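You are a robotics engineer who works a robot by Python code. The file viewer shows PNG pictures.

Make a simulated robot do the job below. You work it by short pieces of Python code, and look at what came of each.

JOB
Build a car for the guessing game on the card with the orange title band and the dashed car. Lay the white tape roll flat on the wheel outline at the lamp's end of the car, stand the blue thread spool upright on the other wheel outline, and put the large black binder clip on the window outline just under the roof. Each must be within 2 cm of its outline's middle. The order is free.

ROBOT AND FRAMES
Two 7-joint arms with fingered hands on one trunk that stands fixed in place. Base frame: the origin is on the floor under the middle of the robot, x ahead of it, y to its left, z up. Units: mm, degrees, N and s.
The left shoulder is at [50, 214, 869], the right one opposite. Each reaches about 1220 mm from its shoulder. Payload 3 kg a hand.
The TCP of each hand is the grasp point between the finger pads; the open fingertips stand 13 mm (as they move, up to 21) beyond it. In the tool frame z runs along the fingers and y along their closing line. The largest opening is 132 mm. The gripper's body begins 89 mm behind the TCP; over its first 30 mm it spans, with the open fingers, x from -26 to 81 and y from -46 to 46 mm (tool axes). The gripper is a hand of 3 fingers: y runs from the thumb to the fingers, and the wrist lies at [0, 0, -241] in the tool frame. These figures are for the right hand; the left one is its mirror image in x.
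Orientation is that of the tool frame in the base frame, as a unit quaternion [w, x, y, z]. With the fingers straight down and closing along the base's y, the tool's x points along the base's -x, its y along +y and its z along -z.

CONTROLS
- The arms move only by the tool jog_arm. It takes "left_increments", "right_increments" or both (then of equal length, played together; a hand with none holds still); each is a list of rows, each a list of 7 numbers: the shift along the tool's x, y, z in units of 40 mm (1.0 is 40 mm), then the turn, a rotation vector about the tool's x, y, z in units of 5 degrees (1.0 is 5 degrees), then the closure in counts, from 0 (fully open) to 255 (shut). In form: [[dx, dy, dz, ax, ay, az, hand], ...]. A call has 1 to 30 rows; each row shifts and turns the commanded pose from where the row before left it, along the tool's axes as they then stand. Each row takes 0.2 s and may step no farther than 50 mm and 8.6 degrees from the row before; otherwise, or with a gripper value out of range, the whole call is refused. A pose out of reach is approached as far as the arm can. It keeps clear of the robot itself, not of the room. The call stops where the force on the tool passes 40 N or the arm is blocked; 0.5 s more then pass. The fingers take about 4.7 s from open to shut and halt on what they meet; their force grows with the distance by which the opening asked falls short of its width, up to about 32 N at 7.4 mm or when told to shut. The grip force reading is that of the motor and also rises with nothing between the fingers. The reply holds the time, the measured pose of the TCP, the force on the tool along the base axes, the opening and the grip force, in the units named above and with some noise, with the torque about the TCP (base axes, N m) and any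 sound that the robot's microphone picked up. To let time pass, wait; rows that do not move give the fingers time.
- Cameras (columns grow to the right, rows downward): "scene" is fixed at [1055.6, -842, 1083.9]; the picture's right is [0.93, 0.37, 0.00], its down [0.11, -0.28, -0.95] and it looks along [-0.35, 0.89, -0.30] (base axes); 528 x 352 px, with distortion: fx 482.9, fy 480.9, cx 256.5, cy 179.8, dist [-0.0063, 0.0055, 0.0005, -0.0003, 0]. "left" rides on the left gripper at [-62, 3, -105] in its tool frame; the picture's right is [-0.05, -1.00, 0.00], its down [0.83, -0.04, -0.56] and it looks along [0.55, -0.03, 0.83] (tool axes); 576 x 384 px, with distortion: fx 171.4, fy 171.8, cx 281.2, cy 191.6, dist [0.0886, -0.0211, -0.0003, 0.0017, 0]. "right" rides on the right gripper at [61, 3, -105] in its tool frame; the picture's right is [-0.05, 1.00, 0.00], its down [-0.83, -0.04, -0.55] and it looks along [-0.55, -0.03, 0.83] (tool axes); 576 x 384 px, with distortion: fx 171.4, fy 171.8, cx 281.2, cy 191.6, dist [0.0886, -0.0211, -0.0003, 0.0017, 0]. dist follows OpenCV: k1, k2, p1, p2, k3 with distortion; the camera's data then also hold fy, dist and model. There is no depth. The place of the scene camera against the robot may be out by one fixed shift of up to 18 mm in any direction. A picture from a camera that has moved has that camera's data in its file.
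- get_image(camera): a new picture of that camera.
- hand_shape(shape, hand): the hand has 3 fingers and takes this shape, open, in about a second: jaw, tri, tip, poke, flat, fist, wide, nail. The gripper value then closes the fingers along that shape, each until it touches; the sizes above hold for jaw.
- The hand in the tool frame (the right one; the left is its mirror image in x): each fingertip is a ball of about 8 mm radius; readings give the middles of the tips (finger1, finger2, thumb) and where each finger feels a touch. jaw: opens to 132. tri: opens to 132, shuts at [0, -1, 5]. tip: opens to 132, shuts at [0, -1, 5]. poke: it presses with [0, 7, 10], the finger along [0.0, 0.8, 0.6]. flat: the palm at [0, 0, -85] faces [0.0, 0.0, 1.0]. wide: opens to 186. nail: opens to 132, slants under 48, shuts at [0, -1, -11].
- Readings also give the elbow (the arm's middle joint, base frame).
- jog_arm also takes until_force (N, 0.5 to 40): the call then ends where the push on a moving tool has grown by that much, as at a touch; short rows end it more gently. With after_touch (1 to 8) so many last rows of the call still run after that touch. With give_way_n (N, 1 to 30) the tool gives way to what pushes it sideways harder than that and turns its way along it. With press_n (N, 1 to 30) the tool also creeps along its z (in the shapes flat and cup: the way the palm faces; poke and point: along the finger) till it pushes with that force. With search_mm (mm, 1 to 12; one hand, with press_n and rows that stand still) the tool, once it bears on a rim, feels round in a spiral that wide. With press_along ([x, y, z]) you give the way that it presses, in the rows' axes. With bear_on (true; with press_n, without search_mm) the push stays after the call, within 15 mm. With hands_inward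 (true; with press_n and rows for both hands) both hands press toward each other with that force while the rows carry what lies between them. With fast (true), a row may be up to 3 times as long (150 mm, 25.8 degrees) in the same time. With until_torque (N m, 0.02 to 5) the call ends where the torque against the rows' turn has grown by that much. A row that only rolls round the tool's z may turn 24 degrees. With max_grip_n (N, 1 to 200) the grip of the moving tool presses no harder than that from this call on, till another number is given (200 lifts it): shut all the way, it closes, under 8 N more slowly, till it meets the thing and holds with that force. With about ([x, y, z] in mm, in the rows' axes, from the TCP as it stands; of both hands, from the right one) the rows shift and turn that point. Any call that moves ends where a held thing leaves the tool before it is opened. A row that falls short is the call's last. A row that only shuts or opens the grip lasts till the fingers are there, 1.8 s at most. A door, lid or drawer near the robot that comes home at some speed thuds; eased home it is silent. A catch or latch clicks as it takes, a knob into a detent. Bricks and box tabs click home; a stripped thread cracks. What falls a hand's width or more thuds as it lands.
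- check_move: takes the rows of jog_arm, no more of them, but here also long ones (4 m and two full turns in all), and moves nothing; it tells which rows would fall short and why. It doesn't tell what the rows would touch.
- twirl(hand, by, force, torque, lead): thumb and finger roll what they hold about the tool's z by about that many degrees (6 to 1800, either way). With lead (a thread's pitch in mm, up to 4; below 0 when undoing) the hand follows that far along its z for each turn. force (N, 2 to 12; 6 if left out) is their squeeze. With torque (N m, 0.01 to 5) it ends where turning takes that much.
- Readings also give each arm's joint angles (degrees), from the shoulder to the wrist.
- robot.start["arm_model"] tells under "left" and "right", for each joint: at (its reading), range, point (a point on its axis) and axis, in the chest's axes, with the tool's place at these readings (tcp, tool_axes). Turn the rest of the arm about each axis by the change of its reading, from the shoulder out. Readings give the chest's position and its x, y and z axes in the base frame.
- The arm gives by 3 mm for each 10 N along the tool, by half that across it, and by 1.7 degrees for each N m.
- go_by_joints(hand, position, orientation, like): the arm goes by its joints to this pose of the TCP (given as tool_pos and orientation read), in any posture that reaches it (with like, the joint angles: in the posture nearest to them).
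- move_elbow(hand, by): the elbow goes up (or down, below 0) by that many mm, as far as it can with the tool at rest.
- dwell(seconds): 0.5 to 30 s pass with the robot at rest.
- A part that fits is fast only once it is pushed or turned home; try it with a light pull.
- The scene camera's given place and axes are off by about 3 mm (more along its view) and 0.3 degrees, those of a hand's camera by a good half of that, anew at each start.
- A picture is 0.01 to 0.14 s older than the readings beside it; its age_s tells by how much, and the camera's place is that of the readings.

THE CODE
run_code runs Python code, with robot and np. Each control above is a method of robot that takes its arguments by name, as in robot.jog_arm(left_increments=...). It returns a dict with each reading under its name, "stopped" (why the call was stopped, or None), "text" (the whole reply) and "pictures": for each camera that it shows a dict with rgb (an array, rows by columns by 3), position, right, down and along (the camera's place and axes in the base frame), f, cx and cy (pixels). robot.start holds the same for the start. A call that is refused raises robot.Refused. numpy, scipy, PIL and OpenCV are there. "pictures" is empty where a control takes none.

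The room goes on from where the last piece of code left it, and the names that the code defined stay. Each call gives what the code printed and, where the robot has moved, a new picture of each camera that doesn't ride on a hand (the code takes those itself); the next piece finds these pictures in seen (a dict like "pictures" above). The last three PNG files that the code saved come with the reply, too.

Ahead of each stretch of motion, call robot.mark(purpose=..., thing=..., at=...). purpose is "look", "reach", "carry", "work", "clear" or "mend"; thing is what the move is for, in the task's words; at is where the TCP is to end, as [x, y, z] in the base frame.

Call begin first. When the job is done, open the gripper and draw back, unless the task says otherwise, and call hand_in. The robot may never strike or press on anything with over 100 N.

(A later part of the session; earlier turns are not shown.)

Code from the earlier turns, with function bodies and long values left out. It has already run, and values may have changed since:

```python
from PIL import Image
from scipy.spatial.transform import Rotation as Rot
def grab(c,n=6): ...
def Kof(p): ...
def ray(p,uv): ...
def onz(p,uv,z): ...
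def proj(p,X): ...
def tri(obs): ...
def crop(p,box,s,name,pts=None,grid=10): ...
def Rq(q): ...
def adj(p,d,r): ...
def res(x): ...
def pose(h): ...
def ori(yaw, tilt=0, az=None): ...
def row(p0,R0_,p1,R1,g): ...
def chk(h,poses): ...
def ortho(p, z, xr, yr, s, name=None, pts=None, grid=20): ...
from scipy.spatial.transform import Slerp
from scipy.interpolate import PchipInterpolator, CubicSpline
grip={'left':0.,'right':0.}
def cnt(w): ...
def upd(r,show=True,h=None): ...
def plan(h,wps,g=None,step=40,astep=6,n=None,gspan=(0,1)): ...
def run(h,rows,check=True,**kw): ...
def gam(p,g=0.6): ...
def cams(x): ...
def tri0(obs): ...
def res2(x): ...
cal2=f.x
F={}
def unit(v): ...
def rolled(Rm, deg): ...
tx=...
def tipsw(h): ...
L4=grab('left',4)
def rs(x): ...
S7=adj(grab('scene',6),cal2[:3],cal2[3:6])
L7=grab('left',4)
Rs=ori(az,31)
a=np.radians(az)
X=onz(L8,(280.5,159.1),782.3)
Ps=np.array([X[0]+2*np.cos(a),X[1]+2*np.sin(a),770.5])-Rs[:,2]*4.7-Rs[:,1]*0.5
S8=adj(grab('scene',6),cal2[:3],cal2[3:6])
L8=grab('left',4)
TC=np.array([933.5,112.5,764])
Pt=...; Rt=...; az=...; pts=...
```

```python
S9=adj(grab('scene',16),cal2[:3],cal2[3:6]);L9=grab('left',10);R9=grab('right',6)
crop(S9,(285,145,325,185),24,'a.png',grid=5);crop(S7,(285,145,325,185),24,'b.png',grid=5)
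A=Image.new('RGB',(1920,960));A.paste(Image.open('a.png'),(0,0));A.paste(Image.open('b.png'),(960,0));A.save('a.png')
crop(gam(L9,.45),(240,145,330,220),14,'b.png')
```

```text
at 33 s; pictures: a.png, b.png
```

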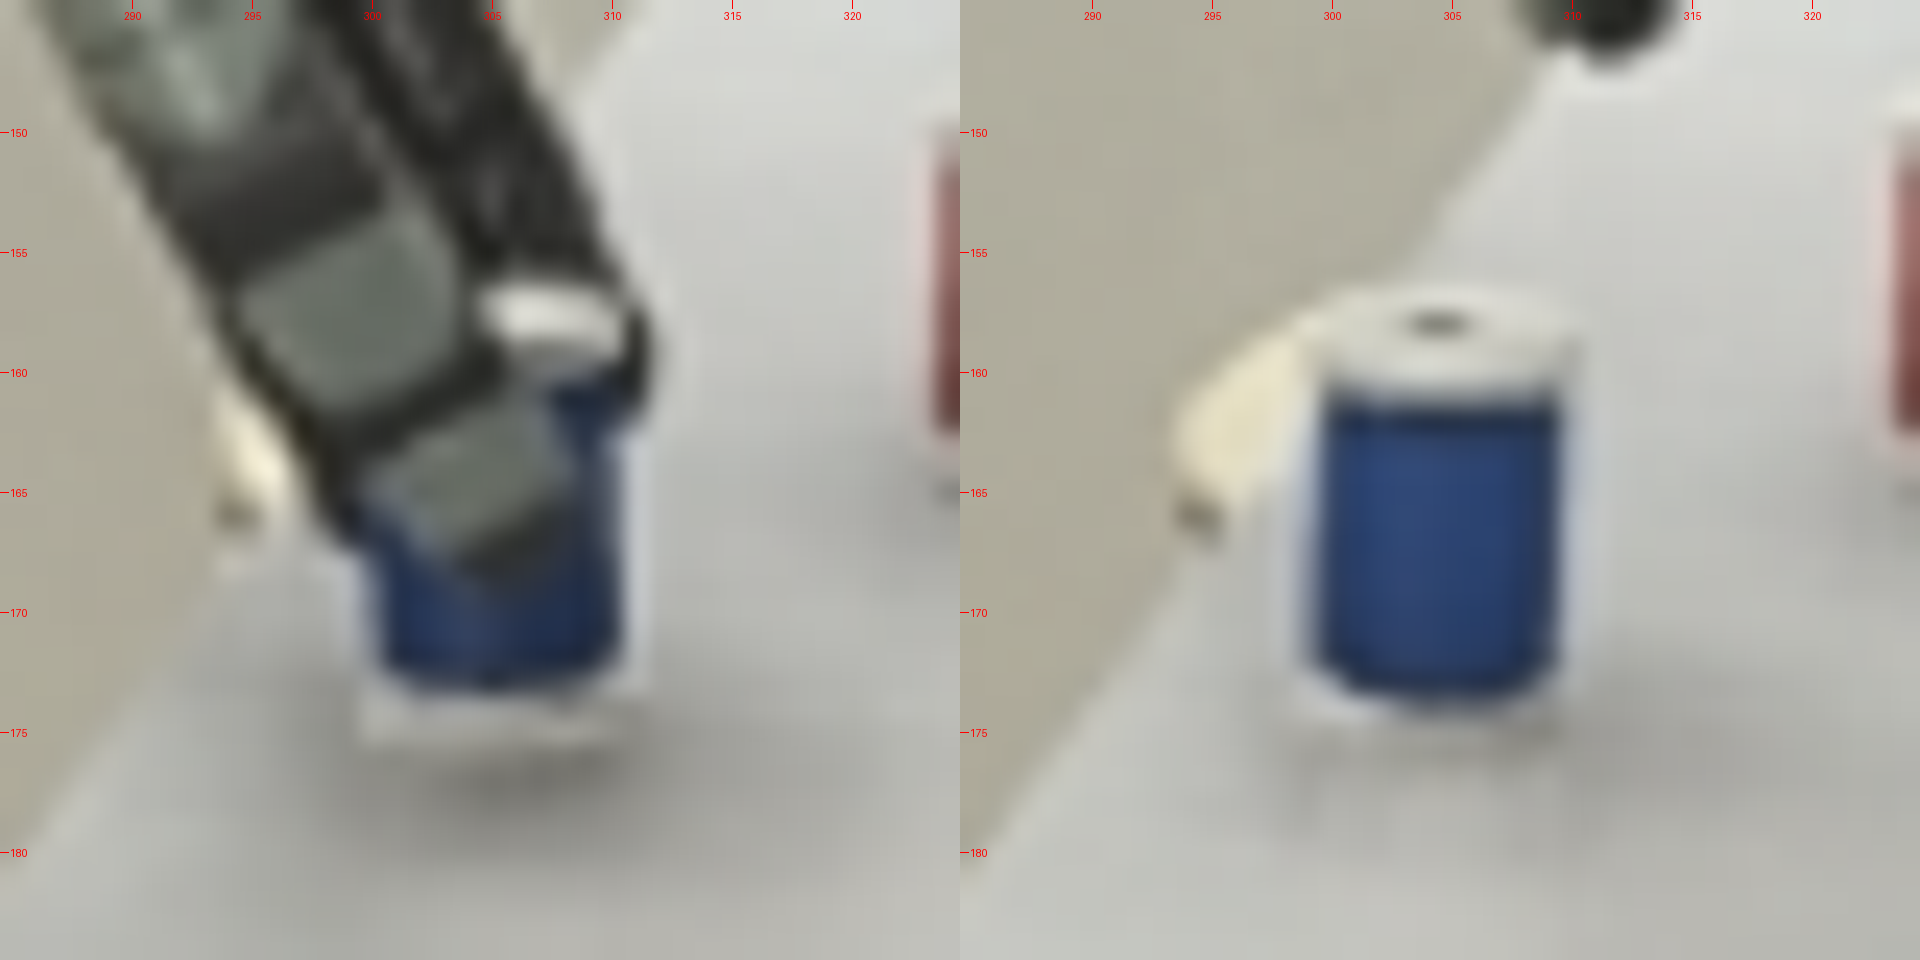

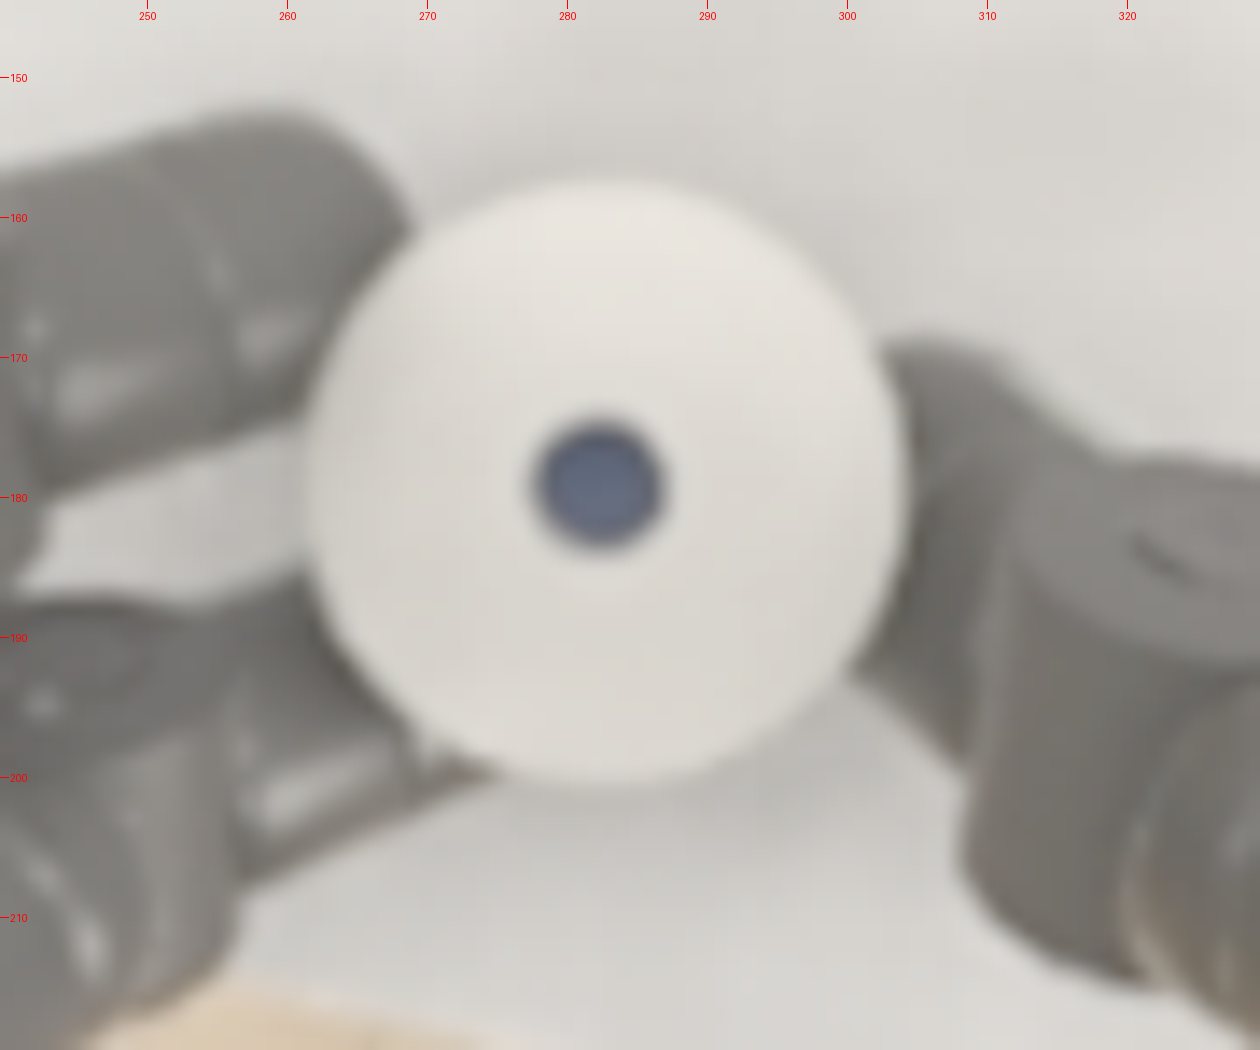

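```python
p,Rm=pose('left');Rq2=ori(-28,30.5);a2=np.radians(-28)
Pq=np.array([874-3.5*np.cos(a2),-240-3.5*np.sin(a2),776.5])
robot.mark(purpose='carry',thing='blue thread spool',at=[float(v) for v in Pq])
rows=plan('left',[(p+[2,-8,40],Rm),(p+[18,-70,62],ori(11,31)),(Pq+[-10,45,55],ori(-25,30.5)),(Pq+[0,0,18],Rq2)],step=32)
r=run('left',rows)
S9=adj(grab('scene',8),cal2[:3],cal2[3:6]);L9=grab('left',4);R9=adj(grab('right',6),cal2[6:9],cal2[9:12])
crop(L9,(200,110,370,250),8,'a.png',proj(L9,[F['wheelO']]))
crop(S9,(235,195,345,295),12,'b.png',proj(S9,[F['wheelO']+[0,0,z] for z in (0,18,39,60)]))
crop(R9,(320,120,480,250),8,'c.png',proj(R9,[F['wheelO']+[0,0,z] for z in (0,18,39,60)]))
```

```text
time_s: 37.5
left_tool_pos: [865.1, -238.2, 792.6]
left_orientation: [0.252, 0.237, 0.936, -0.067]
left_contact_force: [0.0, -0.1, -0.9]
left_moment: [0.02, -0.03, 0.0]
left_gripper_width: 11.5
left_gripper_force: 5.5
left_shape: tip
left_fingertips: [[-12.6, 14.7, 5.1], [12.5, 7.5, 5.1], [1.0, -17.0, 4.4]]
left_touch: [[-10.5, 10.9, 0.0], [6.5, 3.1, 6.9], [-1.4, -10.6, 1.3]]
left_joint angles: [-35.9, 27.1, 4.7, 4.0, -0.1, 17.5, 87.8]
left_elbow: [524.4, -59.9, 1102.3]
left joints allow a turn about the tool's z of: [270.0, -90.0] | stopped: None
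at 38 s; pictures: scene, a.png, b.png, c.png
```

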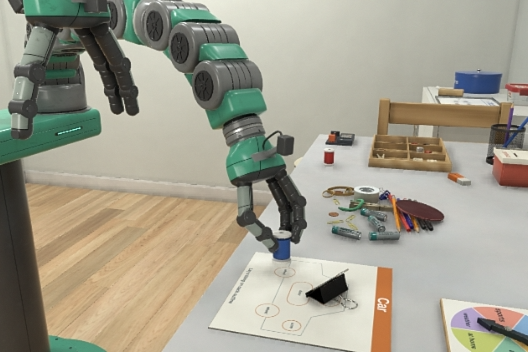

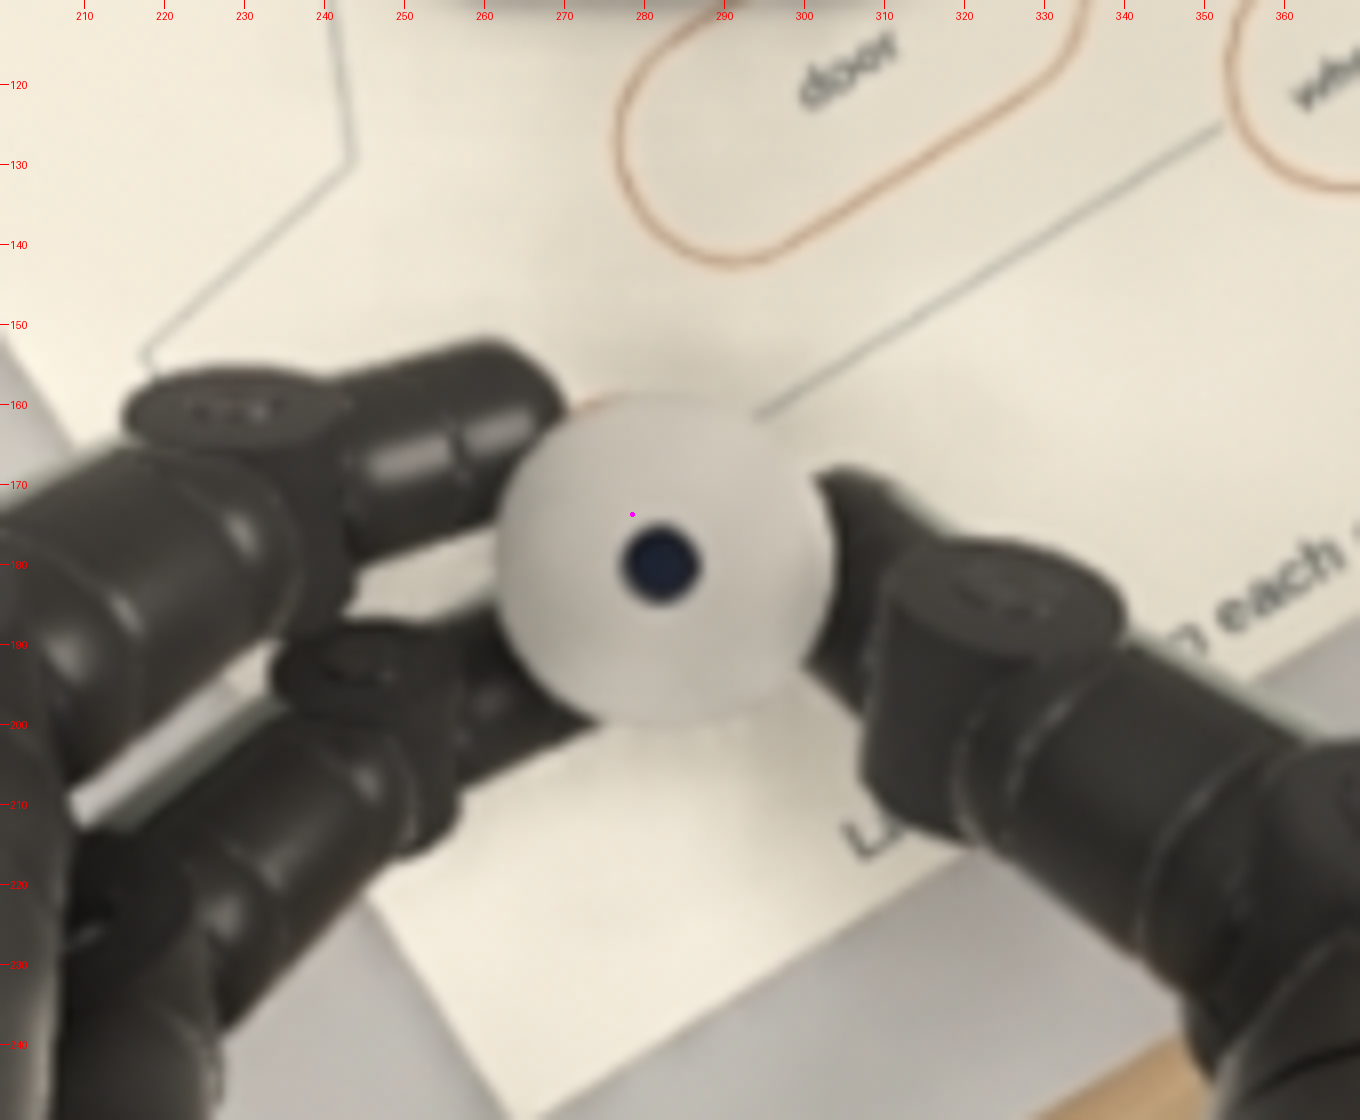

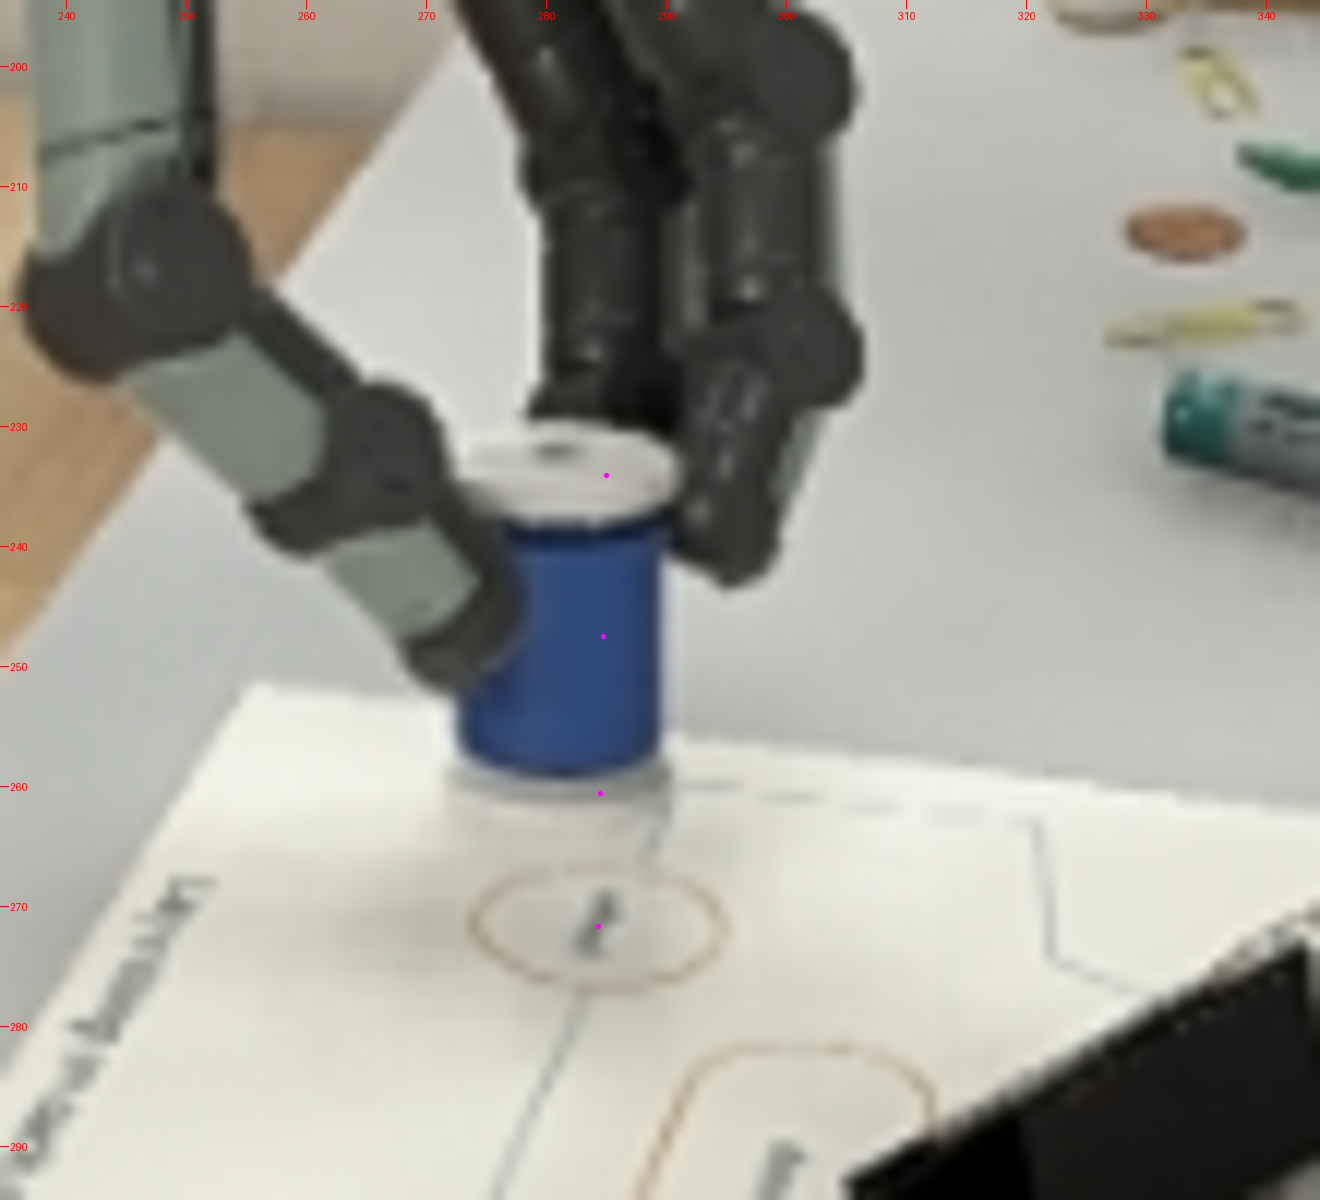

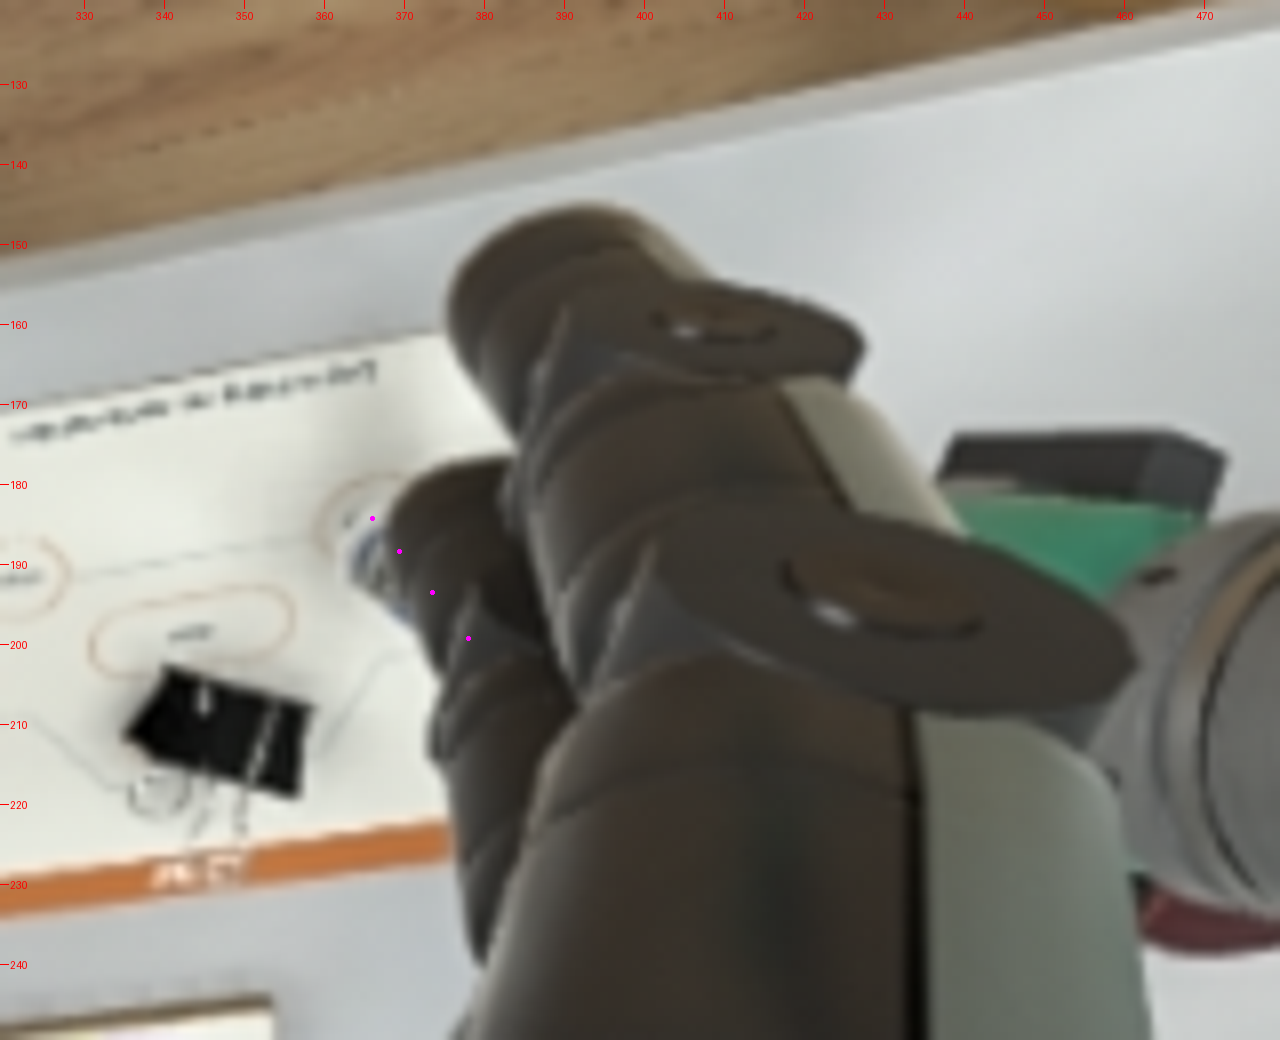

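```python
p,Rm=pose('left');Rn=Rm@Rot.from_rotvec([0,np.radians(-0.7),0]).as_matrix();print(Rm[:,2],Rn[:,2])
robot.mark(purpose='carry',thing='blue thread spool',at=[float(v) for v in p+[4.5,1.5,-17]])
r=run('left',plan('left',[(p+[4.5,1.5,-10],Rn),(p+[4.5,1.5,-20],Rn)],n=11),until_force=1.8)
S9=adj(grab('scene',8),cal2[:3],cal2[3:6]);L9=grab('left',4)
crop(L9,(200,110,370,250),8,'a.png',proj(L9,[F['wheelO']]))
crop(S9,(235,195,345,295),12,'b.png',proj(S9,[F['wheelO']+[0,0,z] for z in (0,43)]))
```

```text
[ 0.43987251 -0.24480884 -0.86404908] [ 0.44913335 -0.24979698 -0.85783489]
time_s: 40.3
left_tool_pos: [873.0, -236.4, 776.7]
left_orientation: [0.258, 0.237, 0.934, -0.067]
left_contact_force: [0.6, 0.1, 0.2]
left_moment: [0.04, 0.05, -0.01]
left_gripper_width: 10.9
left_gripper_force: 6.1
left_shape: tip
left_fingertips: [[-12.6, 14.7, 5.1], [11.7, 7.1, 4.2], [1.0, -17.0, 4.4]]
left_touch: [[-10.8, 12.2, -2.2], [7.2, 3.1, 7.4], [-1.0, -9.5, 3.4]]
left_joint angles: [-35.4, 27.8, 4.7, 3.7, 0.7, 17.0, 87.0]
left_elbow: [526.6, -54.8, 1085.6]
left joints allow a turn about the tool's z of: [270.0, -90.0]
stopped in row 11 (left hand): the force on the tool changed by as much as was asked; the commanded pose now lies on the row's line, as far along as the tool got | stopped: stopped in row 11 (left hand): the force on the tool changed by as much as was asked; the commanded pose now lies on the row's line, as far along as the tool got
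at 40 s; pictures: scene, a.png, b.png
```

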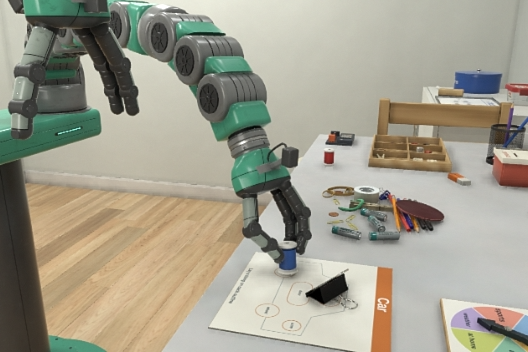

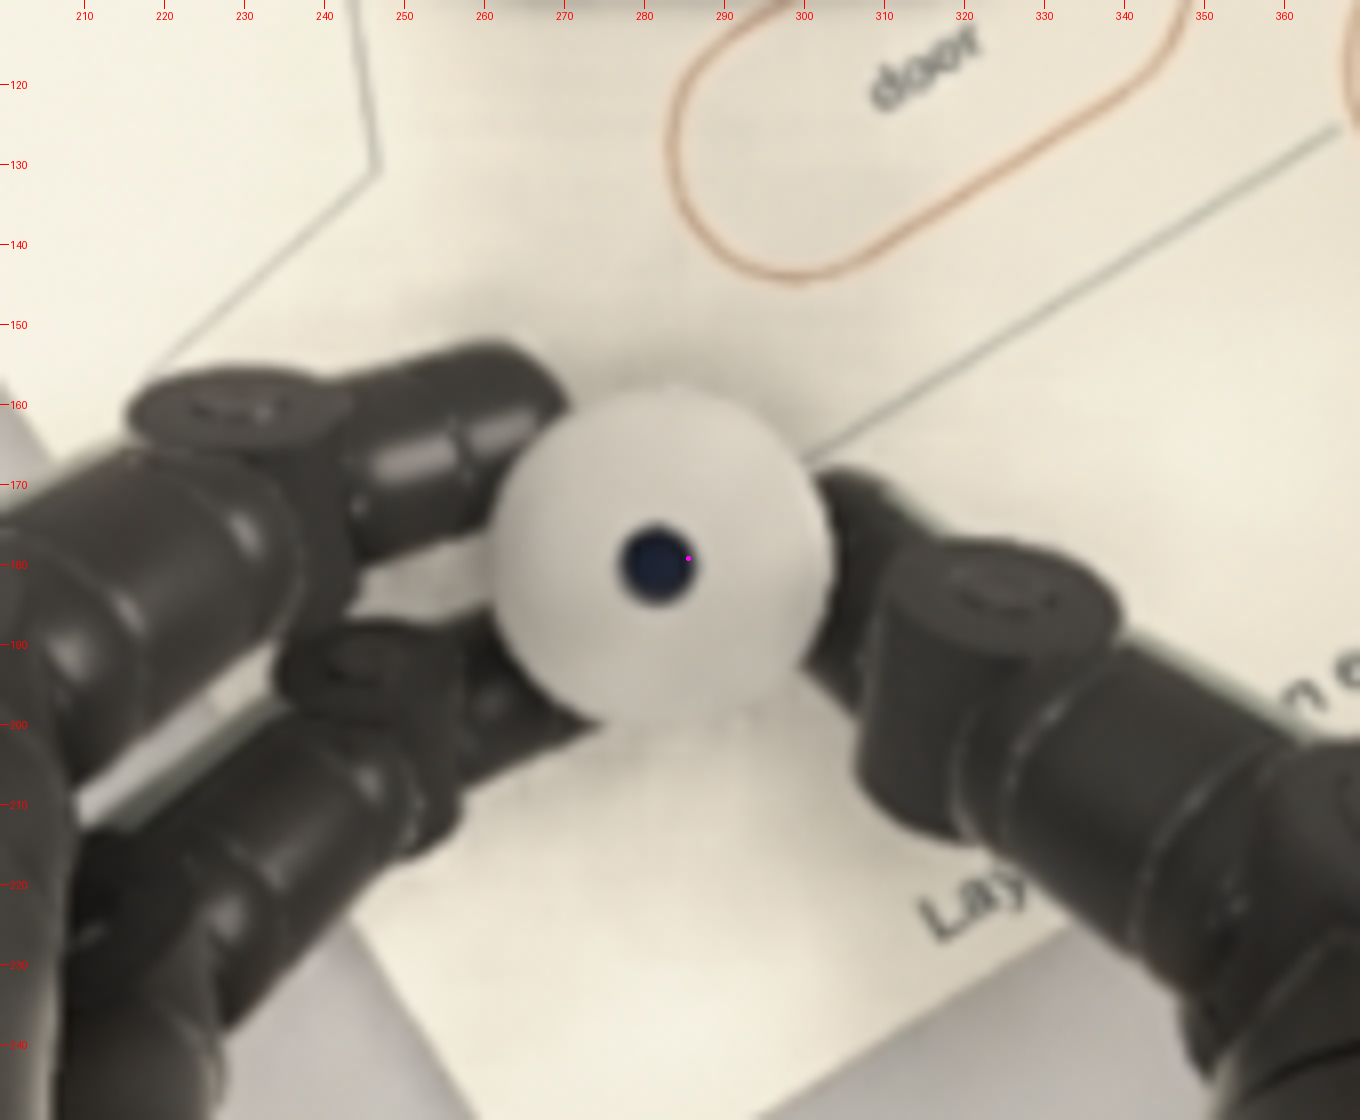

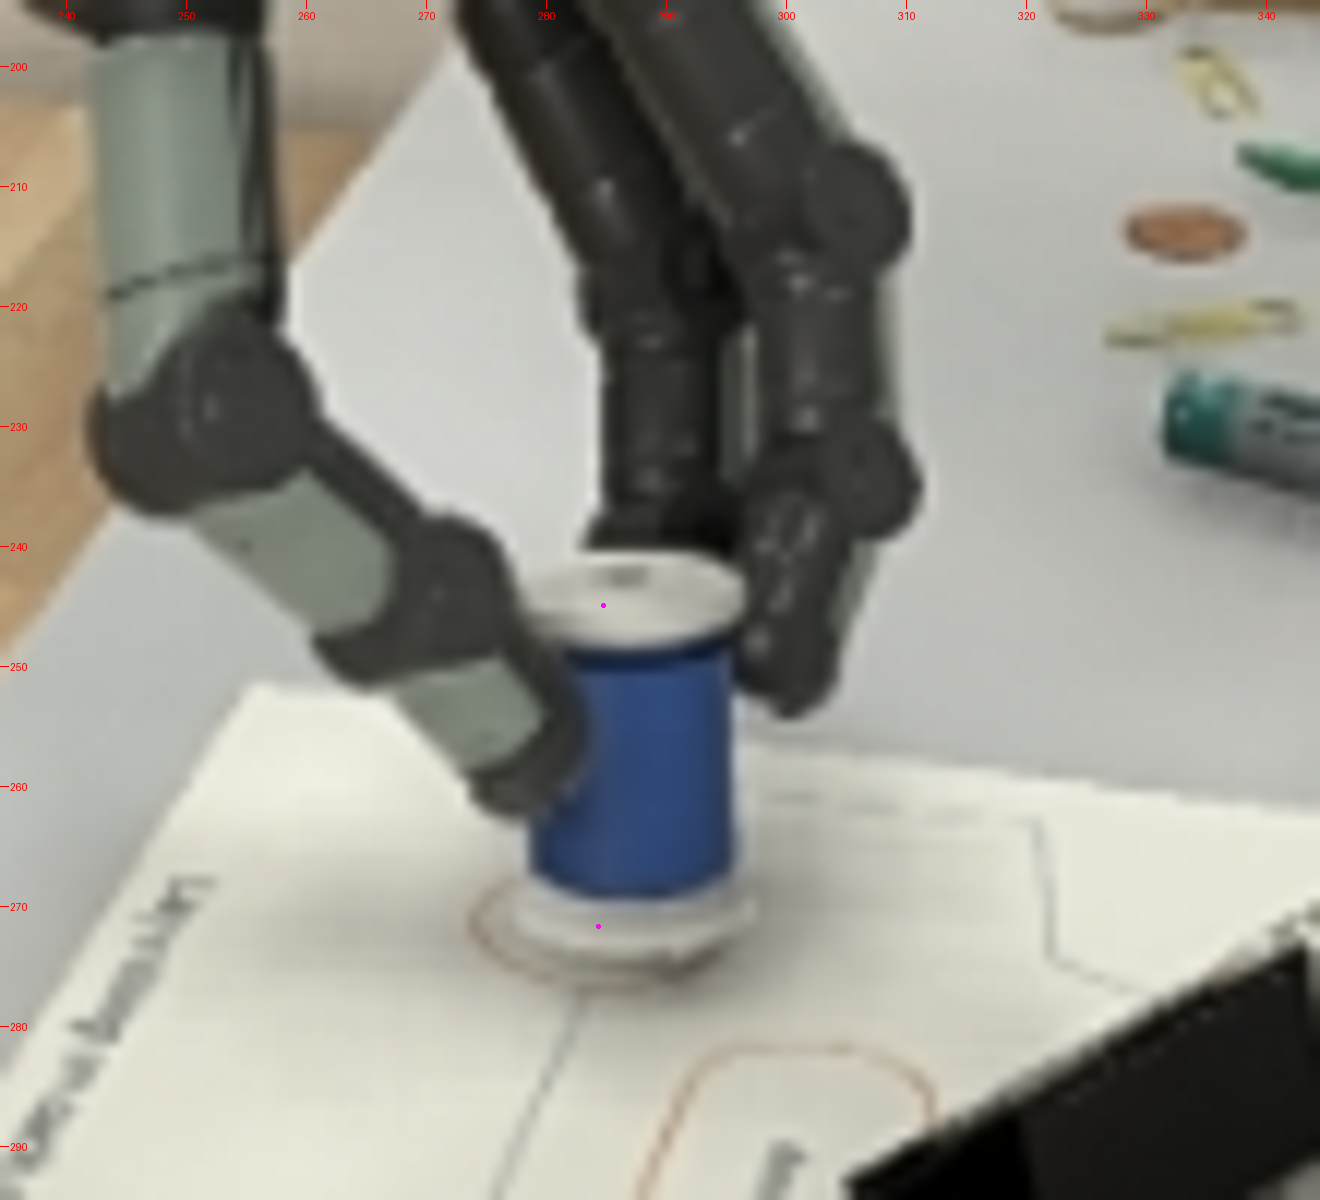

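```python
robot.mark(purpose='clear',thing='blue thread spool',at=[650.,260.,960.])
r=run('left',[[0,0,0,0,0,0,g] for g in (236,228,220,212,204,194,180,160,150)])
S9=adj(grab('scene',8),cal2[:3],cal2[3:6]);L9=grab('left',4)
crop(L9,(200,110,370,250),8,'a.png',proj(L9,[F['wheelO']]))
crop(S9,(235,175,405,295),9,'b.png',proj(S9,[F['wheelO']+[0,0,z] for z in (0,43)]+[TC]))
# rubber band and peg heights beside the tape
crop(L7,(400,70,576,220),8,'c.png')
```

```text
time_s: 44.3
left_tool_pos: [873.0, -236.5, 776.7]
left_orientation: [0.258, 0.236, 0.934, -0.068]
left_contact_force: [-0.3, 0.8, 0.0]
left_mean force: [0.11, 0.0, -0.06]
left_moment: [-0.01, 0.0, 0.02]
left_gripper_width: 53.1
left_gripper_force: 0.2
left_shape: tip
left_fingertips: [[-11.4, 36.0, 5.1], [11.7, 34.4, 5.6], [-0.8, -35.6, 3.8]]
left_joint angles: [-35.4, 27.8, 4.7, 3.7, 0.7, 17.0, 87.0]
left_elbow: [526.6, -54.8, 1085.6]
left joints allow a turn about the tool's z of: [270.0, -90.0] | stopped: None
at 44 s; pictures: scene, a.png, b.png, c.png
```

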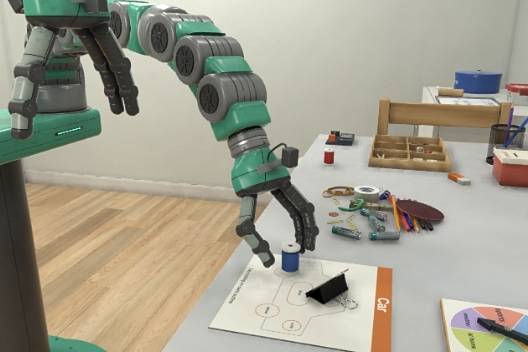

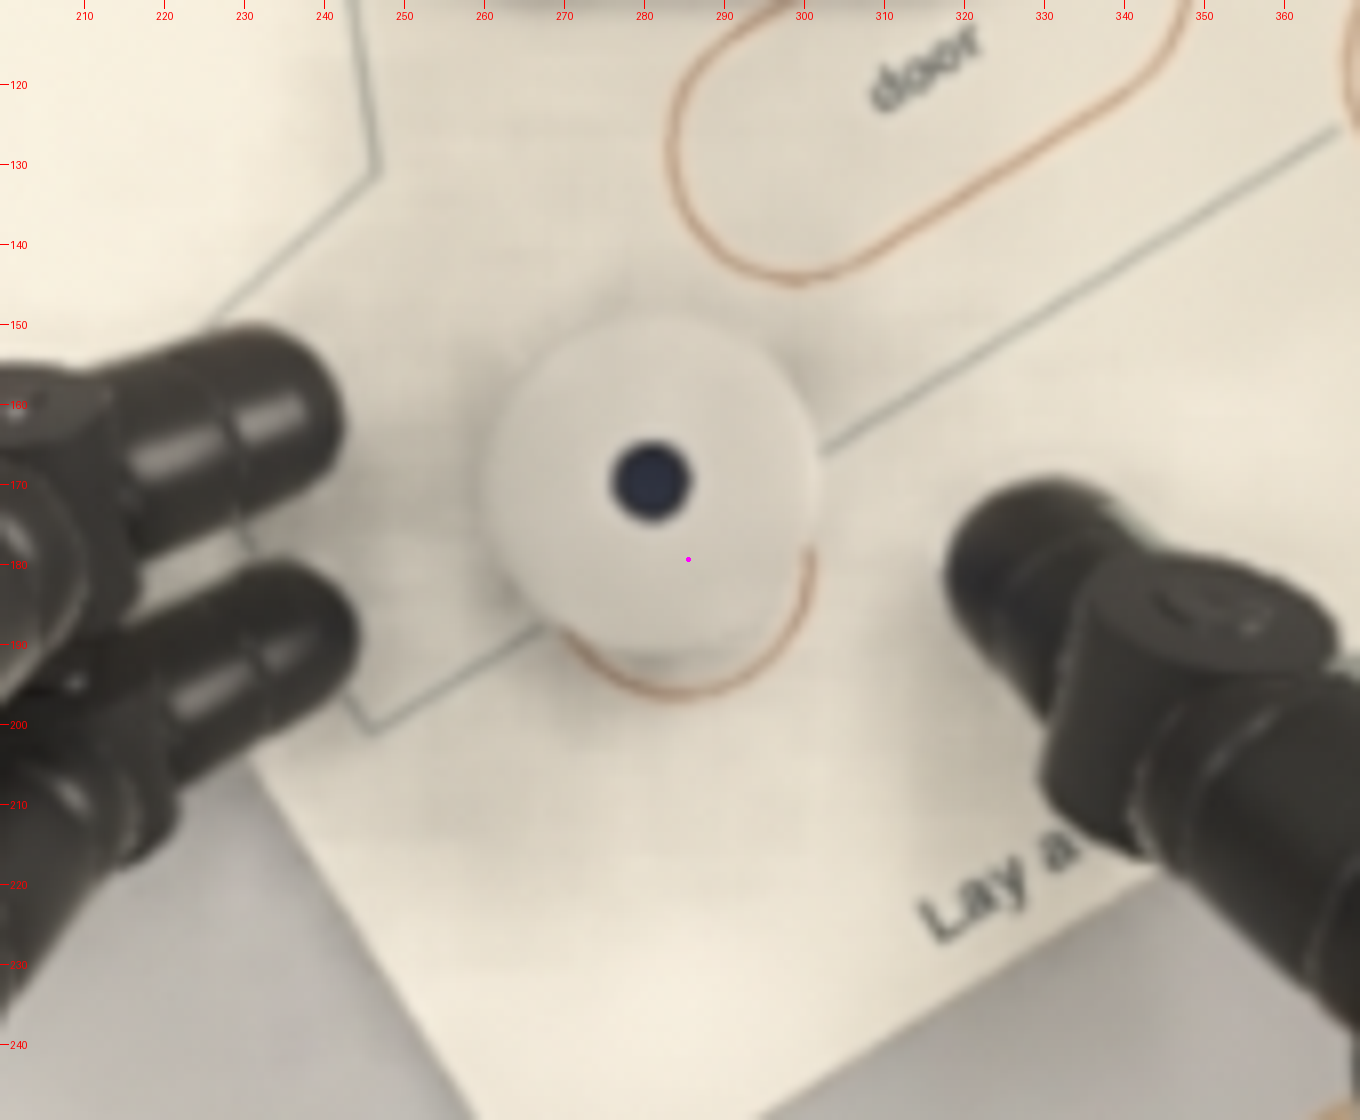

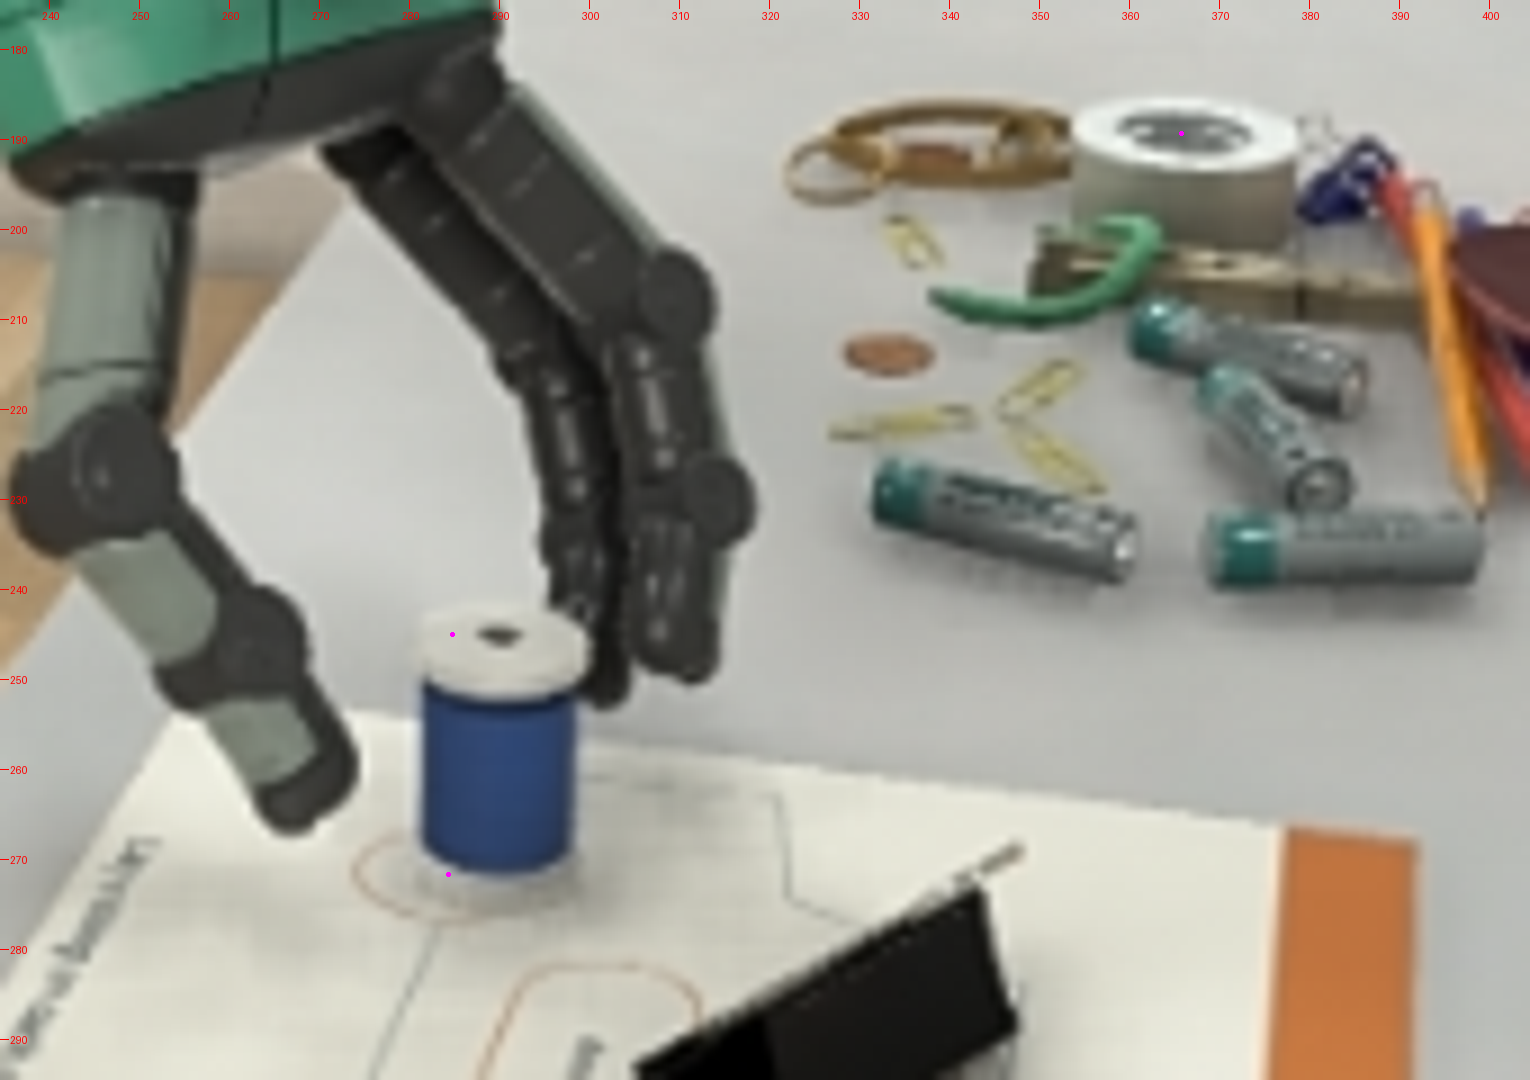

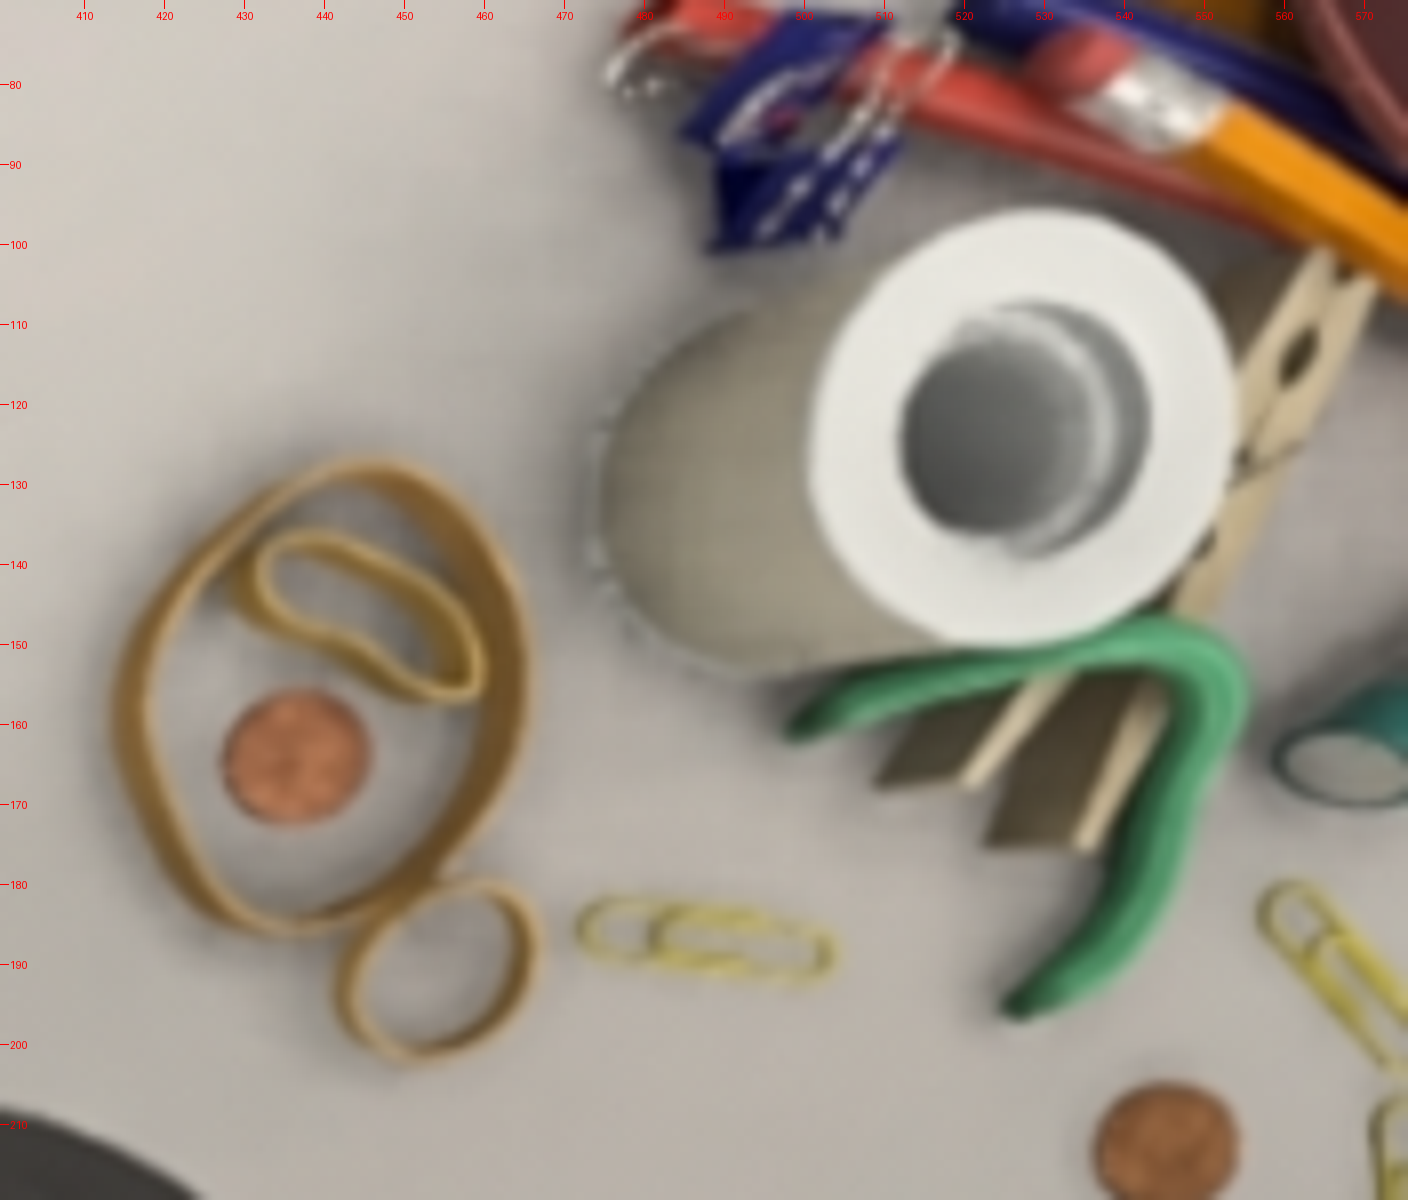

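```python
p,Rm=pose('left');home=np.array([650.,230.,950.])
robot.mark(purpose='clear',thing='blue thread spool',at=[float(v) for v in home])
b1=p-Rm[:,2]*30;b2=p-Rm[:,2]*65
r=run('left',plan('left',[(b1,Rm),(b2,Rm),(home,ori(0,20))],0,step=40,gspan=(0.15,0.95)))
az=19;Rt=rolled(ori(az,30),-3);a=np.radians(az)
Pt=np.array([TC[0]+.3*np.cos(a),TC[1]+.3*np.sin(a),758.3])-Rt[:,2]*4.7
print((Pt+np.array([[12,40,5],[-12,40,5],[0,-41,4]])@Rt.T).round(1))
tx=chk('right',[(Pt-Rt[:,2]*38,Rt),(Pt+[4,1,0],Rt),(Pt+[0,0,40],Rt)])['text'];print(tx)
if r and not r['stopped'] and tx.startswith('every'):
    robot.mark(purpose='reach',thing='white tape roll',at=[float(v) for v in Pt])
    r=run('right',plan('right',[(Pt-Rt[:,2]*90+[0,-35,8],rolled(ori(17,28),-3)),(Pt-Rt[:,2]*38,Rt)],128,step=42,gspan=(0,0.75)))
    S10=adj(grab('scene',8),cal2[:3],cal2[3:6]);R10=grab('right',6)
    crop(R10,(0,0,576,384),3,'a.png',np.r_[proj(R10,[TC]),proj(R10,tipsw('right'))],grid=50)
    crop(S10,(310,140,420,230),12,'b.png',proj(S10,np.r_[tipsw('right'),[TC]]));print(Pt-Rt[:,2]*38)
```

```text
Traceback (most recent call last):
  File "code32", line 5, in <module>
    r=run('left',plan('left',[(b1,Rm),(b2,Rm),(home,ori(0,20))],0,step=40,gspan=(0.15,0.95)))
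  File "code8", line 29, in run
    r=robot.jog_arm(**{h+'_increments':rows},**kw);grip[h]=rows[-1][6]
Refused: row 15 steps farther than a row can; nothing moved
at 44 s; pictures: scene
```

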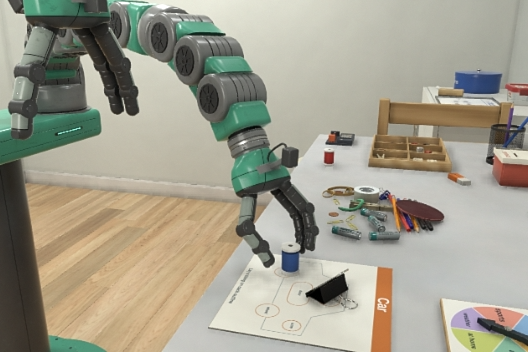

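```python
def plan(h,wps,g=None,step=40,astep=6,n=None,gspan=(0,1)):
    p,Rm=pose(h);P=[p]+[np.array(w[0],float) for w in wps];Rs=[Rm]+[w[1] for w in wps]
    L=[0]
    for i in range(1,len(P)):
        L.append(L[-1]+max(np.linalg.norm(P[i]-P[i-1])/step,np.degrees(Rot.from_matrix(Rs[i-1].T@Rs[i]).magnitude())/astep,1e-3))
    fp=PchipInterpolator(L,np.array(P));fr=Slerp(L,Rot.from_matrix(np.array(Rs)))
    tt=np.linspace(0,L[-1],400);rr=fr(tt)
    A=np.r_[0,np.cumsum(np.maximum(np.linalg.norm(np.diff(fp(tt),axis=0),axis=1)/step,np.degrees((rr[:-1].inv()*rr[1:]).magnitude())/astep))]
    if n is None: n=int(np.ceil(A[-1]))+2
    w=np.array([min(1,(i+.8)/2.5,(n-1-i+.8)/2.5) for i in range(n)]);s=np.interp(np.cumsum(w)/w.sum()*A[-1],A,tt)
    rows=[];g0=grip[h];g=g0 if g is None else g;plan.path=[]
    for i,t in enumerate(s):
        p1=fp(t);R1=fr(t).as_matrix();u=np.clip(((i+1)/n-gspan[0])/(gspan[1]-gspan[0]),0,1)
        rows.append([float(v) for v in row(p,Rm,p1,R1,round(g0+(g-g0)*u))]);p,Rm=p1,R1;plan.path.append(p1.round(0).tolist())
    return rows
robot.mark(purpose='clear',thing='blue thread spool',at=[float(v) for v in home])
r=run('left',plan('left',[(b1,Rm),(b2,Rm),(home,ori(0,20))],0,step=40,gspan=(0.15,0.95)))
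az=19;Rt=rolled(ori(az,30),-3);a=np.radians(az)
Pt=np.array([TC[0]+.3*np.cos(a),TC[1]+.3*np.sin(a),758.3])-Rt[:,2]*4.7
print((Pt+np.array([[12,40,5],[-12,40,5],[0,-41,4]])@Rt.T).round(1))
tx=chk('right',[(Pt-Rt[:,2]*38,Rt),(Pt+[4,1,0],Rt),(Pt+[0,0,40],Rt)])['text'];print(tx)
if r and not r['stopped'] and tx.startswith('every'):
    robot.mark(purpose='reach',thing='white tape roll',at=[float(v) for v in Pt])
    r=run('right',plan('right',[(Pt-Rt[:,2]*90+[0,-35,8],rolled(ori(17,28),-3)),(Pt-Rt[:,2]*38,Rt)],128,step=42,gspan=(0,0.75)))
    S10=adj(grab('scene',8),cal2[:3],cal2[3:6]);R10=grab('right',6)
    crop(R10,(0,0,576,384),3,'a.png',np.r_[proj(R10,[TC]),proj(R10,tipsw('right'))],grid=50)
    crop(S10,(310,140,420,230),12,'b.png',proj(S10,np.r_[tipsw('right'),[TC]]));print(Pt-Rt[:,2]*38)
```

```text
time_s: 48.1
left_tool_pos: [645.2, 229.5, 950.2]
left_orientation: [0.176, 0.001, 0.984, -0.001]
left_contact_force: [-0.3, 0.8, 0.1]
left_moment: [-0.04, 0.0, -0.03]
left_gripper_width: 131.3
left_gripper_force: 0.0
left_shape: tip
left_fingertips: [[-12.1, 73.7, 5.0], [12.1, 74.1, 5.2], [0.6, -74.6, 4.5]]
left_joint angles: [-3.9, 6.5, 7.6, 26.2, -22.1, 12.0, 101.8]
left_elbow: [356.7, 258.1, 1372.9]
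left joints allow a turn about the tool's z of: [290.0, -110.0] | stopped: None
[[911.2 146.7 750. ]
 [930.6 154.1 761.9]
 [946.8  73.8 761.1]]
every row is in reach
right fingertips at the last pose, as now bent (base frame): [[900.0, 179.0, 788.0], [919.0, 186.0, 800.0], [958.0, 42.0, 803.0]]
time_s: 52.0
right_tool_pos: [913.1, 109.3, 796.1]
right_orientation: [0.258, -0.166, 0.952, 0.018]
right_contact_force: [-0.2, 0.0, 0.3]
right_moment: [0.02, -0.04, -0.02]
right_gripper_width: 65.4
right_gripper_force: 0.0
right_shape: jaw
right_fingertips: [[12.5, 41.2, 4.5], [-12.0, 40.8, 5.1], [0.1, -41.8, 4.3]]
right_joint angles: [-6.7, 26.8, -10.6, 4.1, -4.8, 17.9, -79.5]
right_elbow: [557.0, -30.8, 1106.7]
right joints allow a turn about the tool's z of: [270.0, -90.0] | stopped: None
[912.96674688 107.47669616 795.22860592]
at 52 s; pictures: scene, a.png, b.png
```

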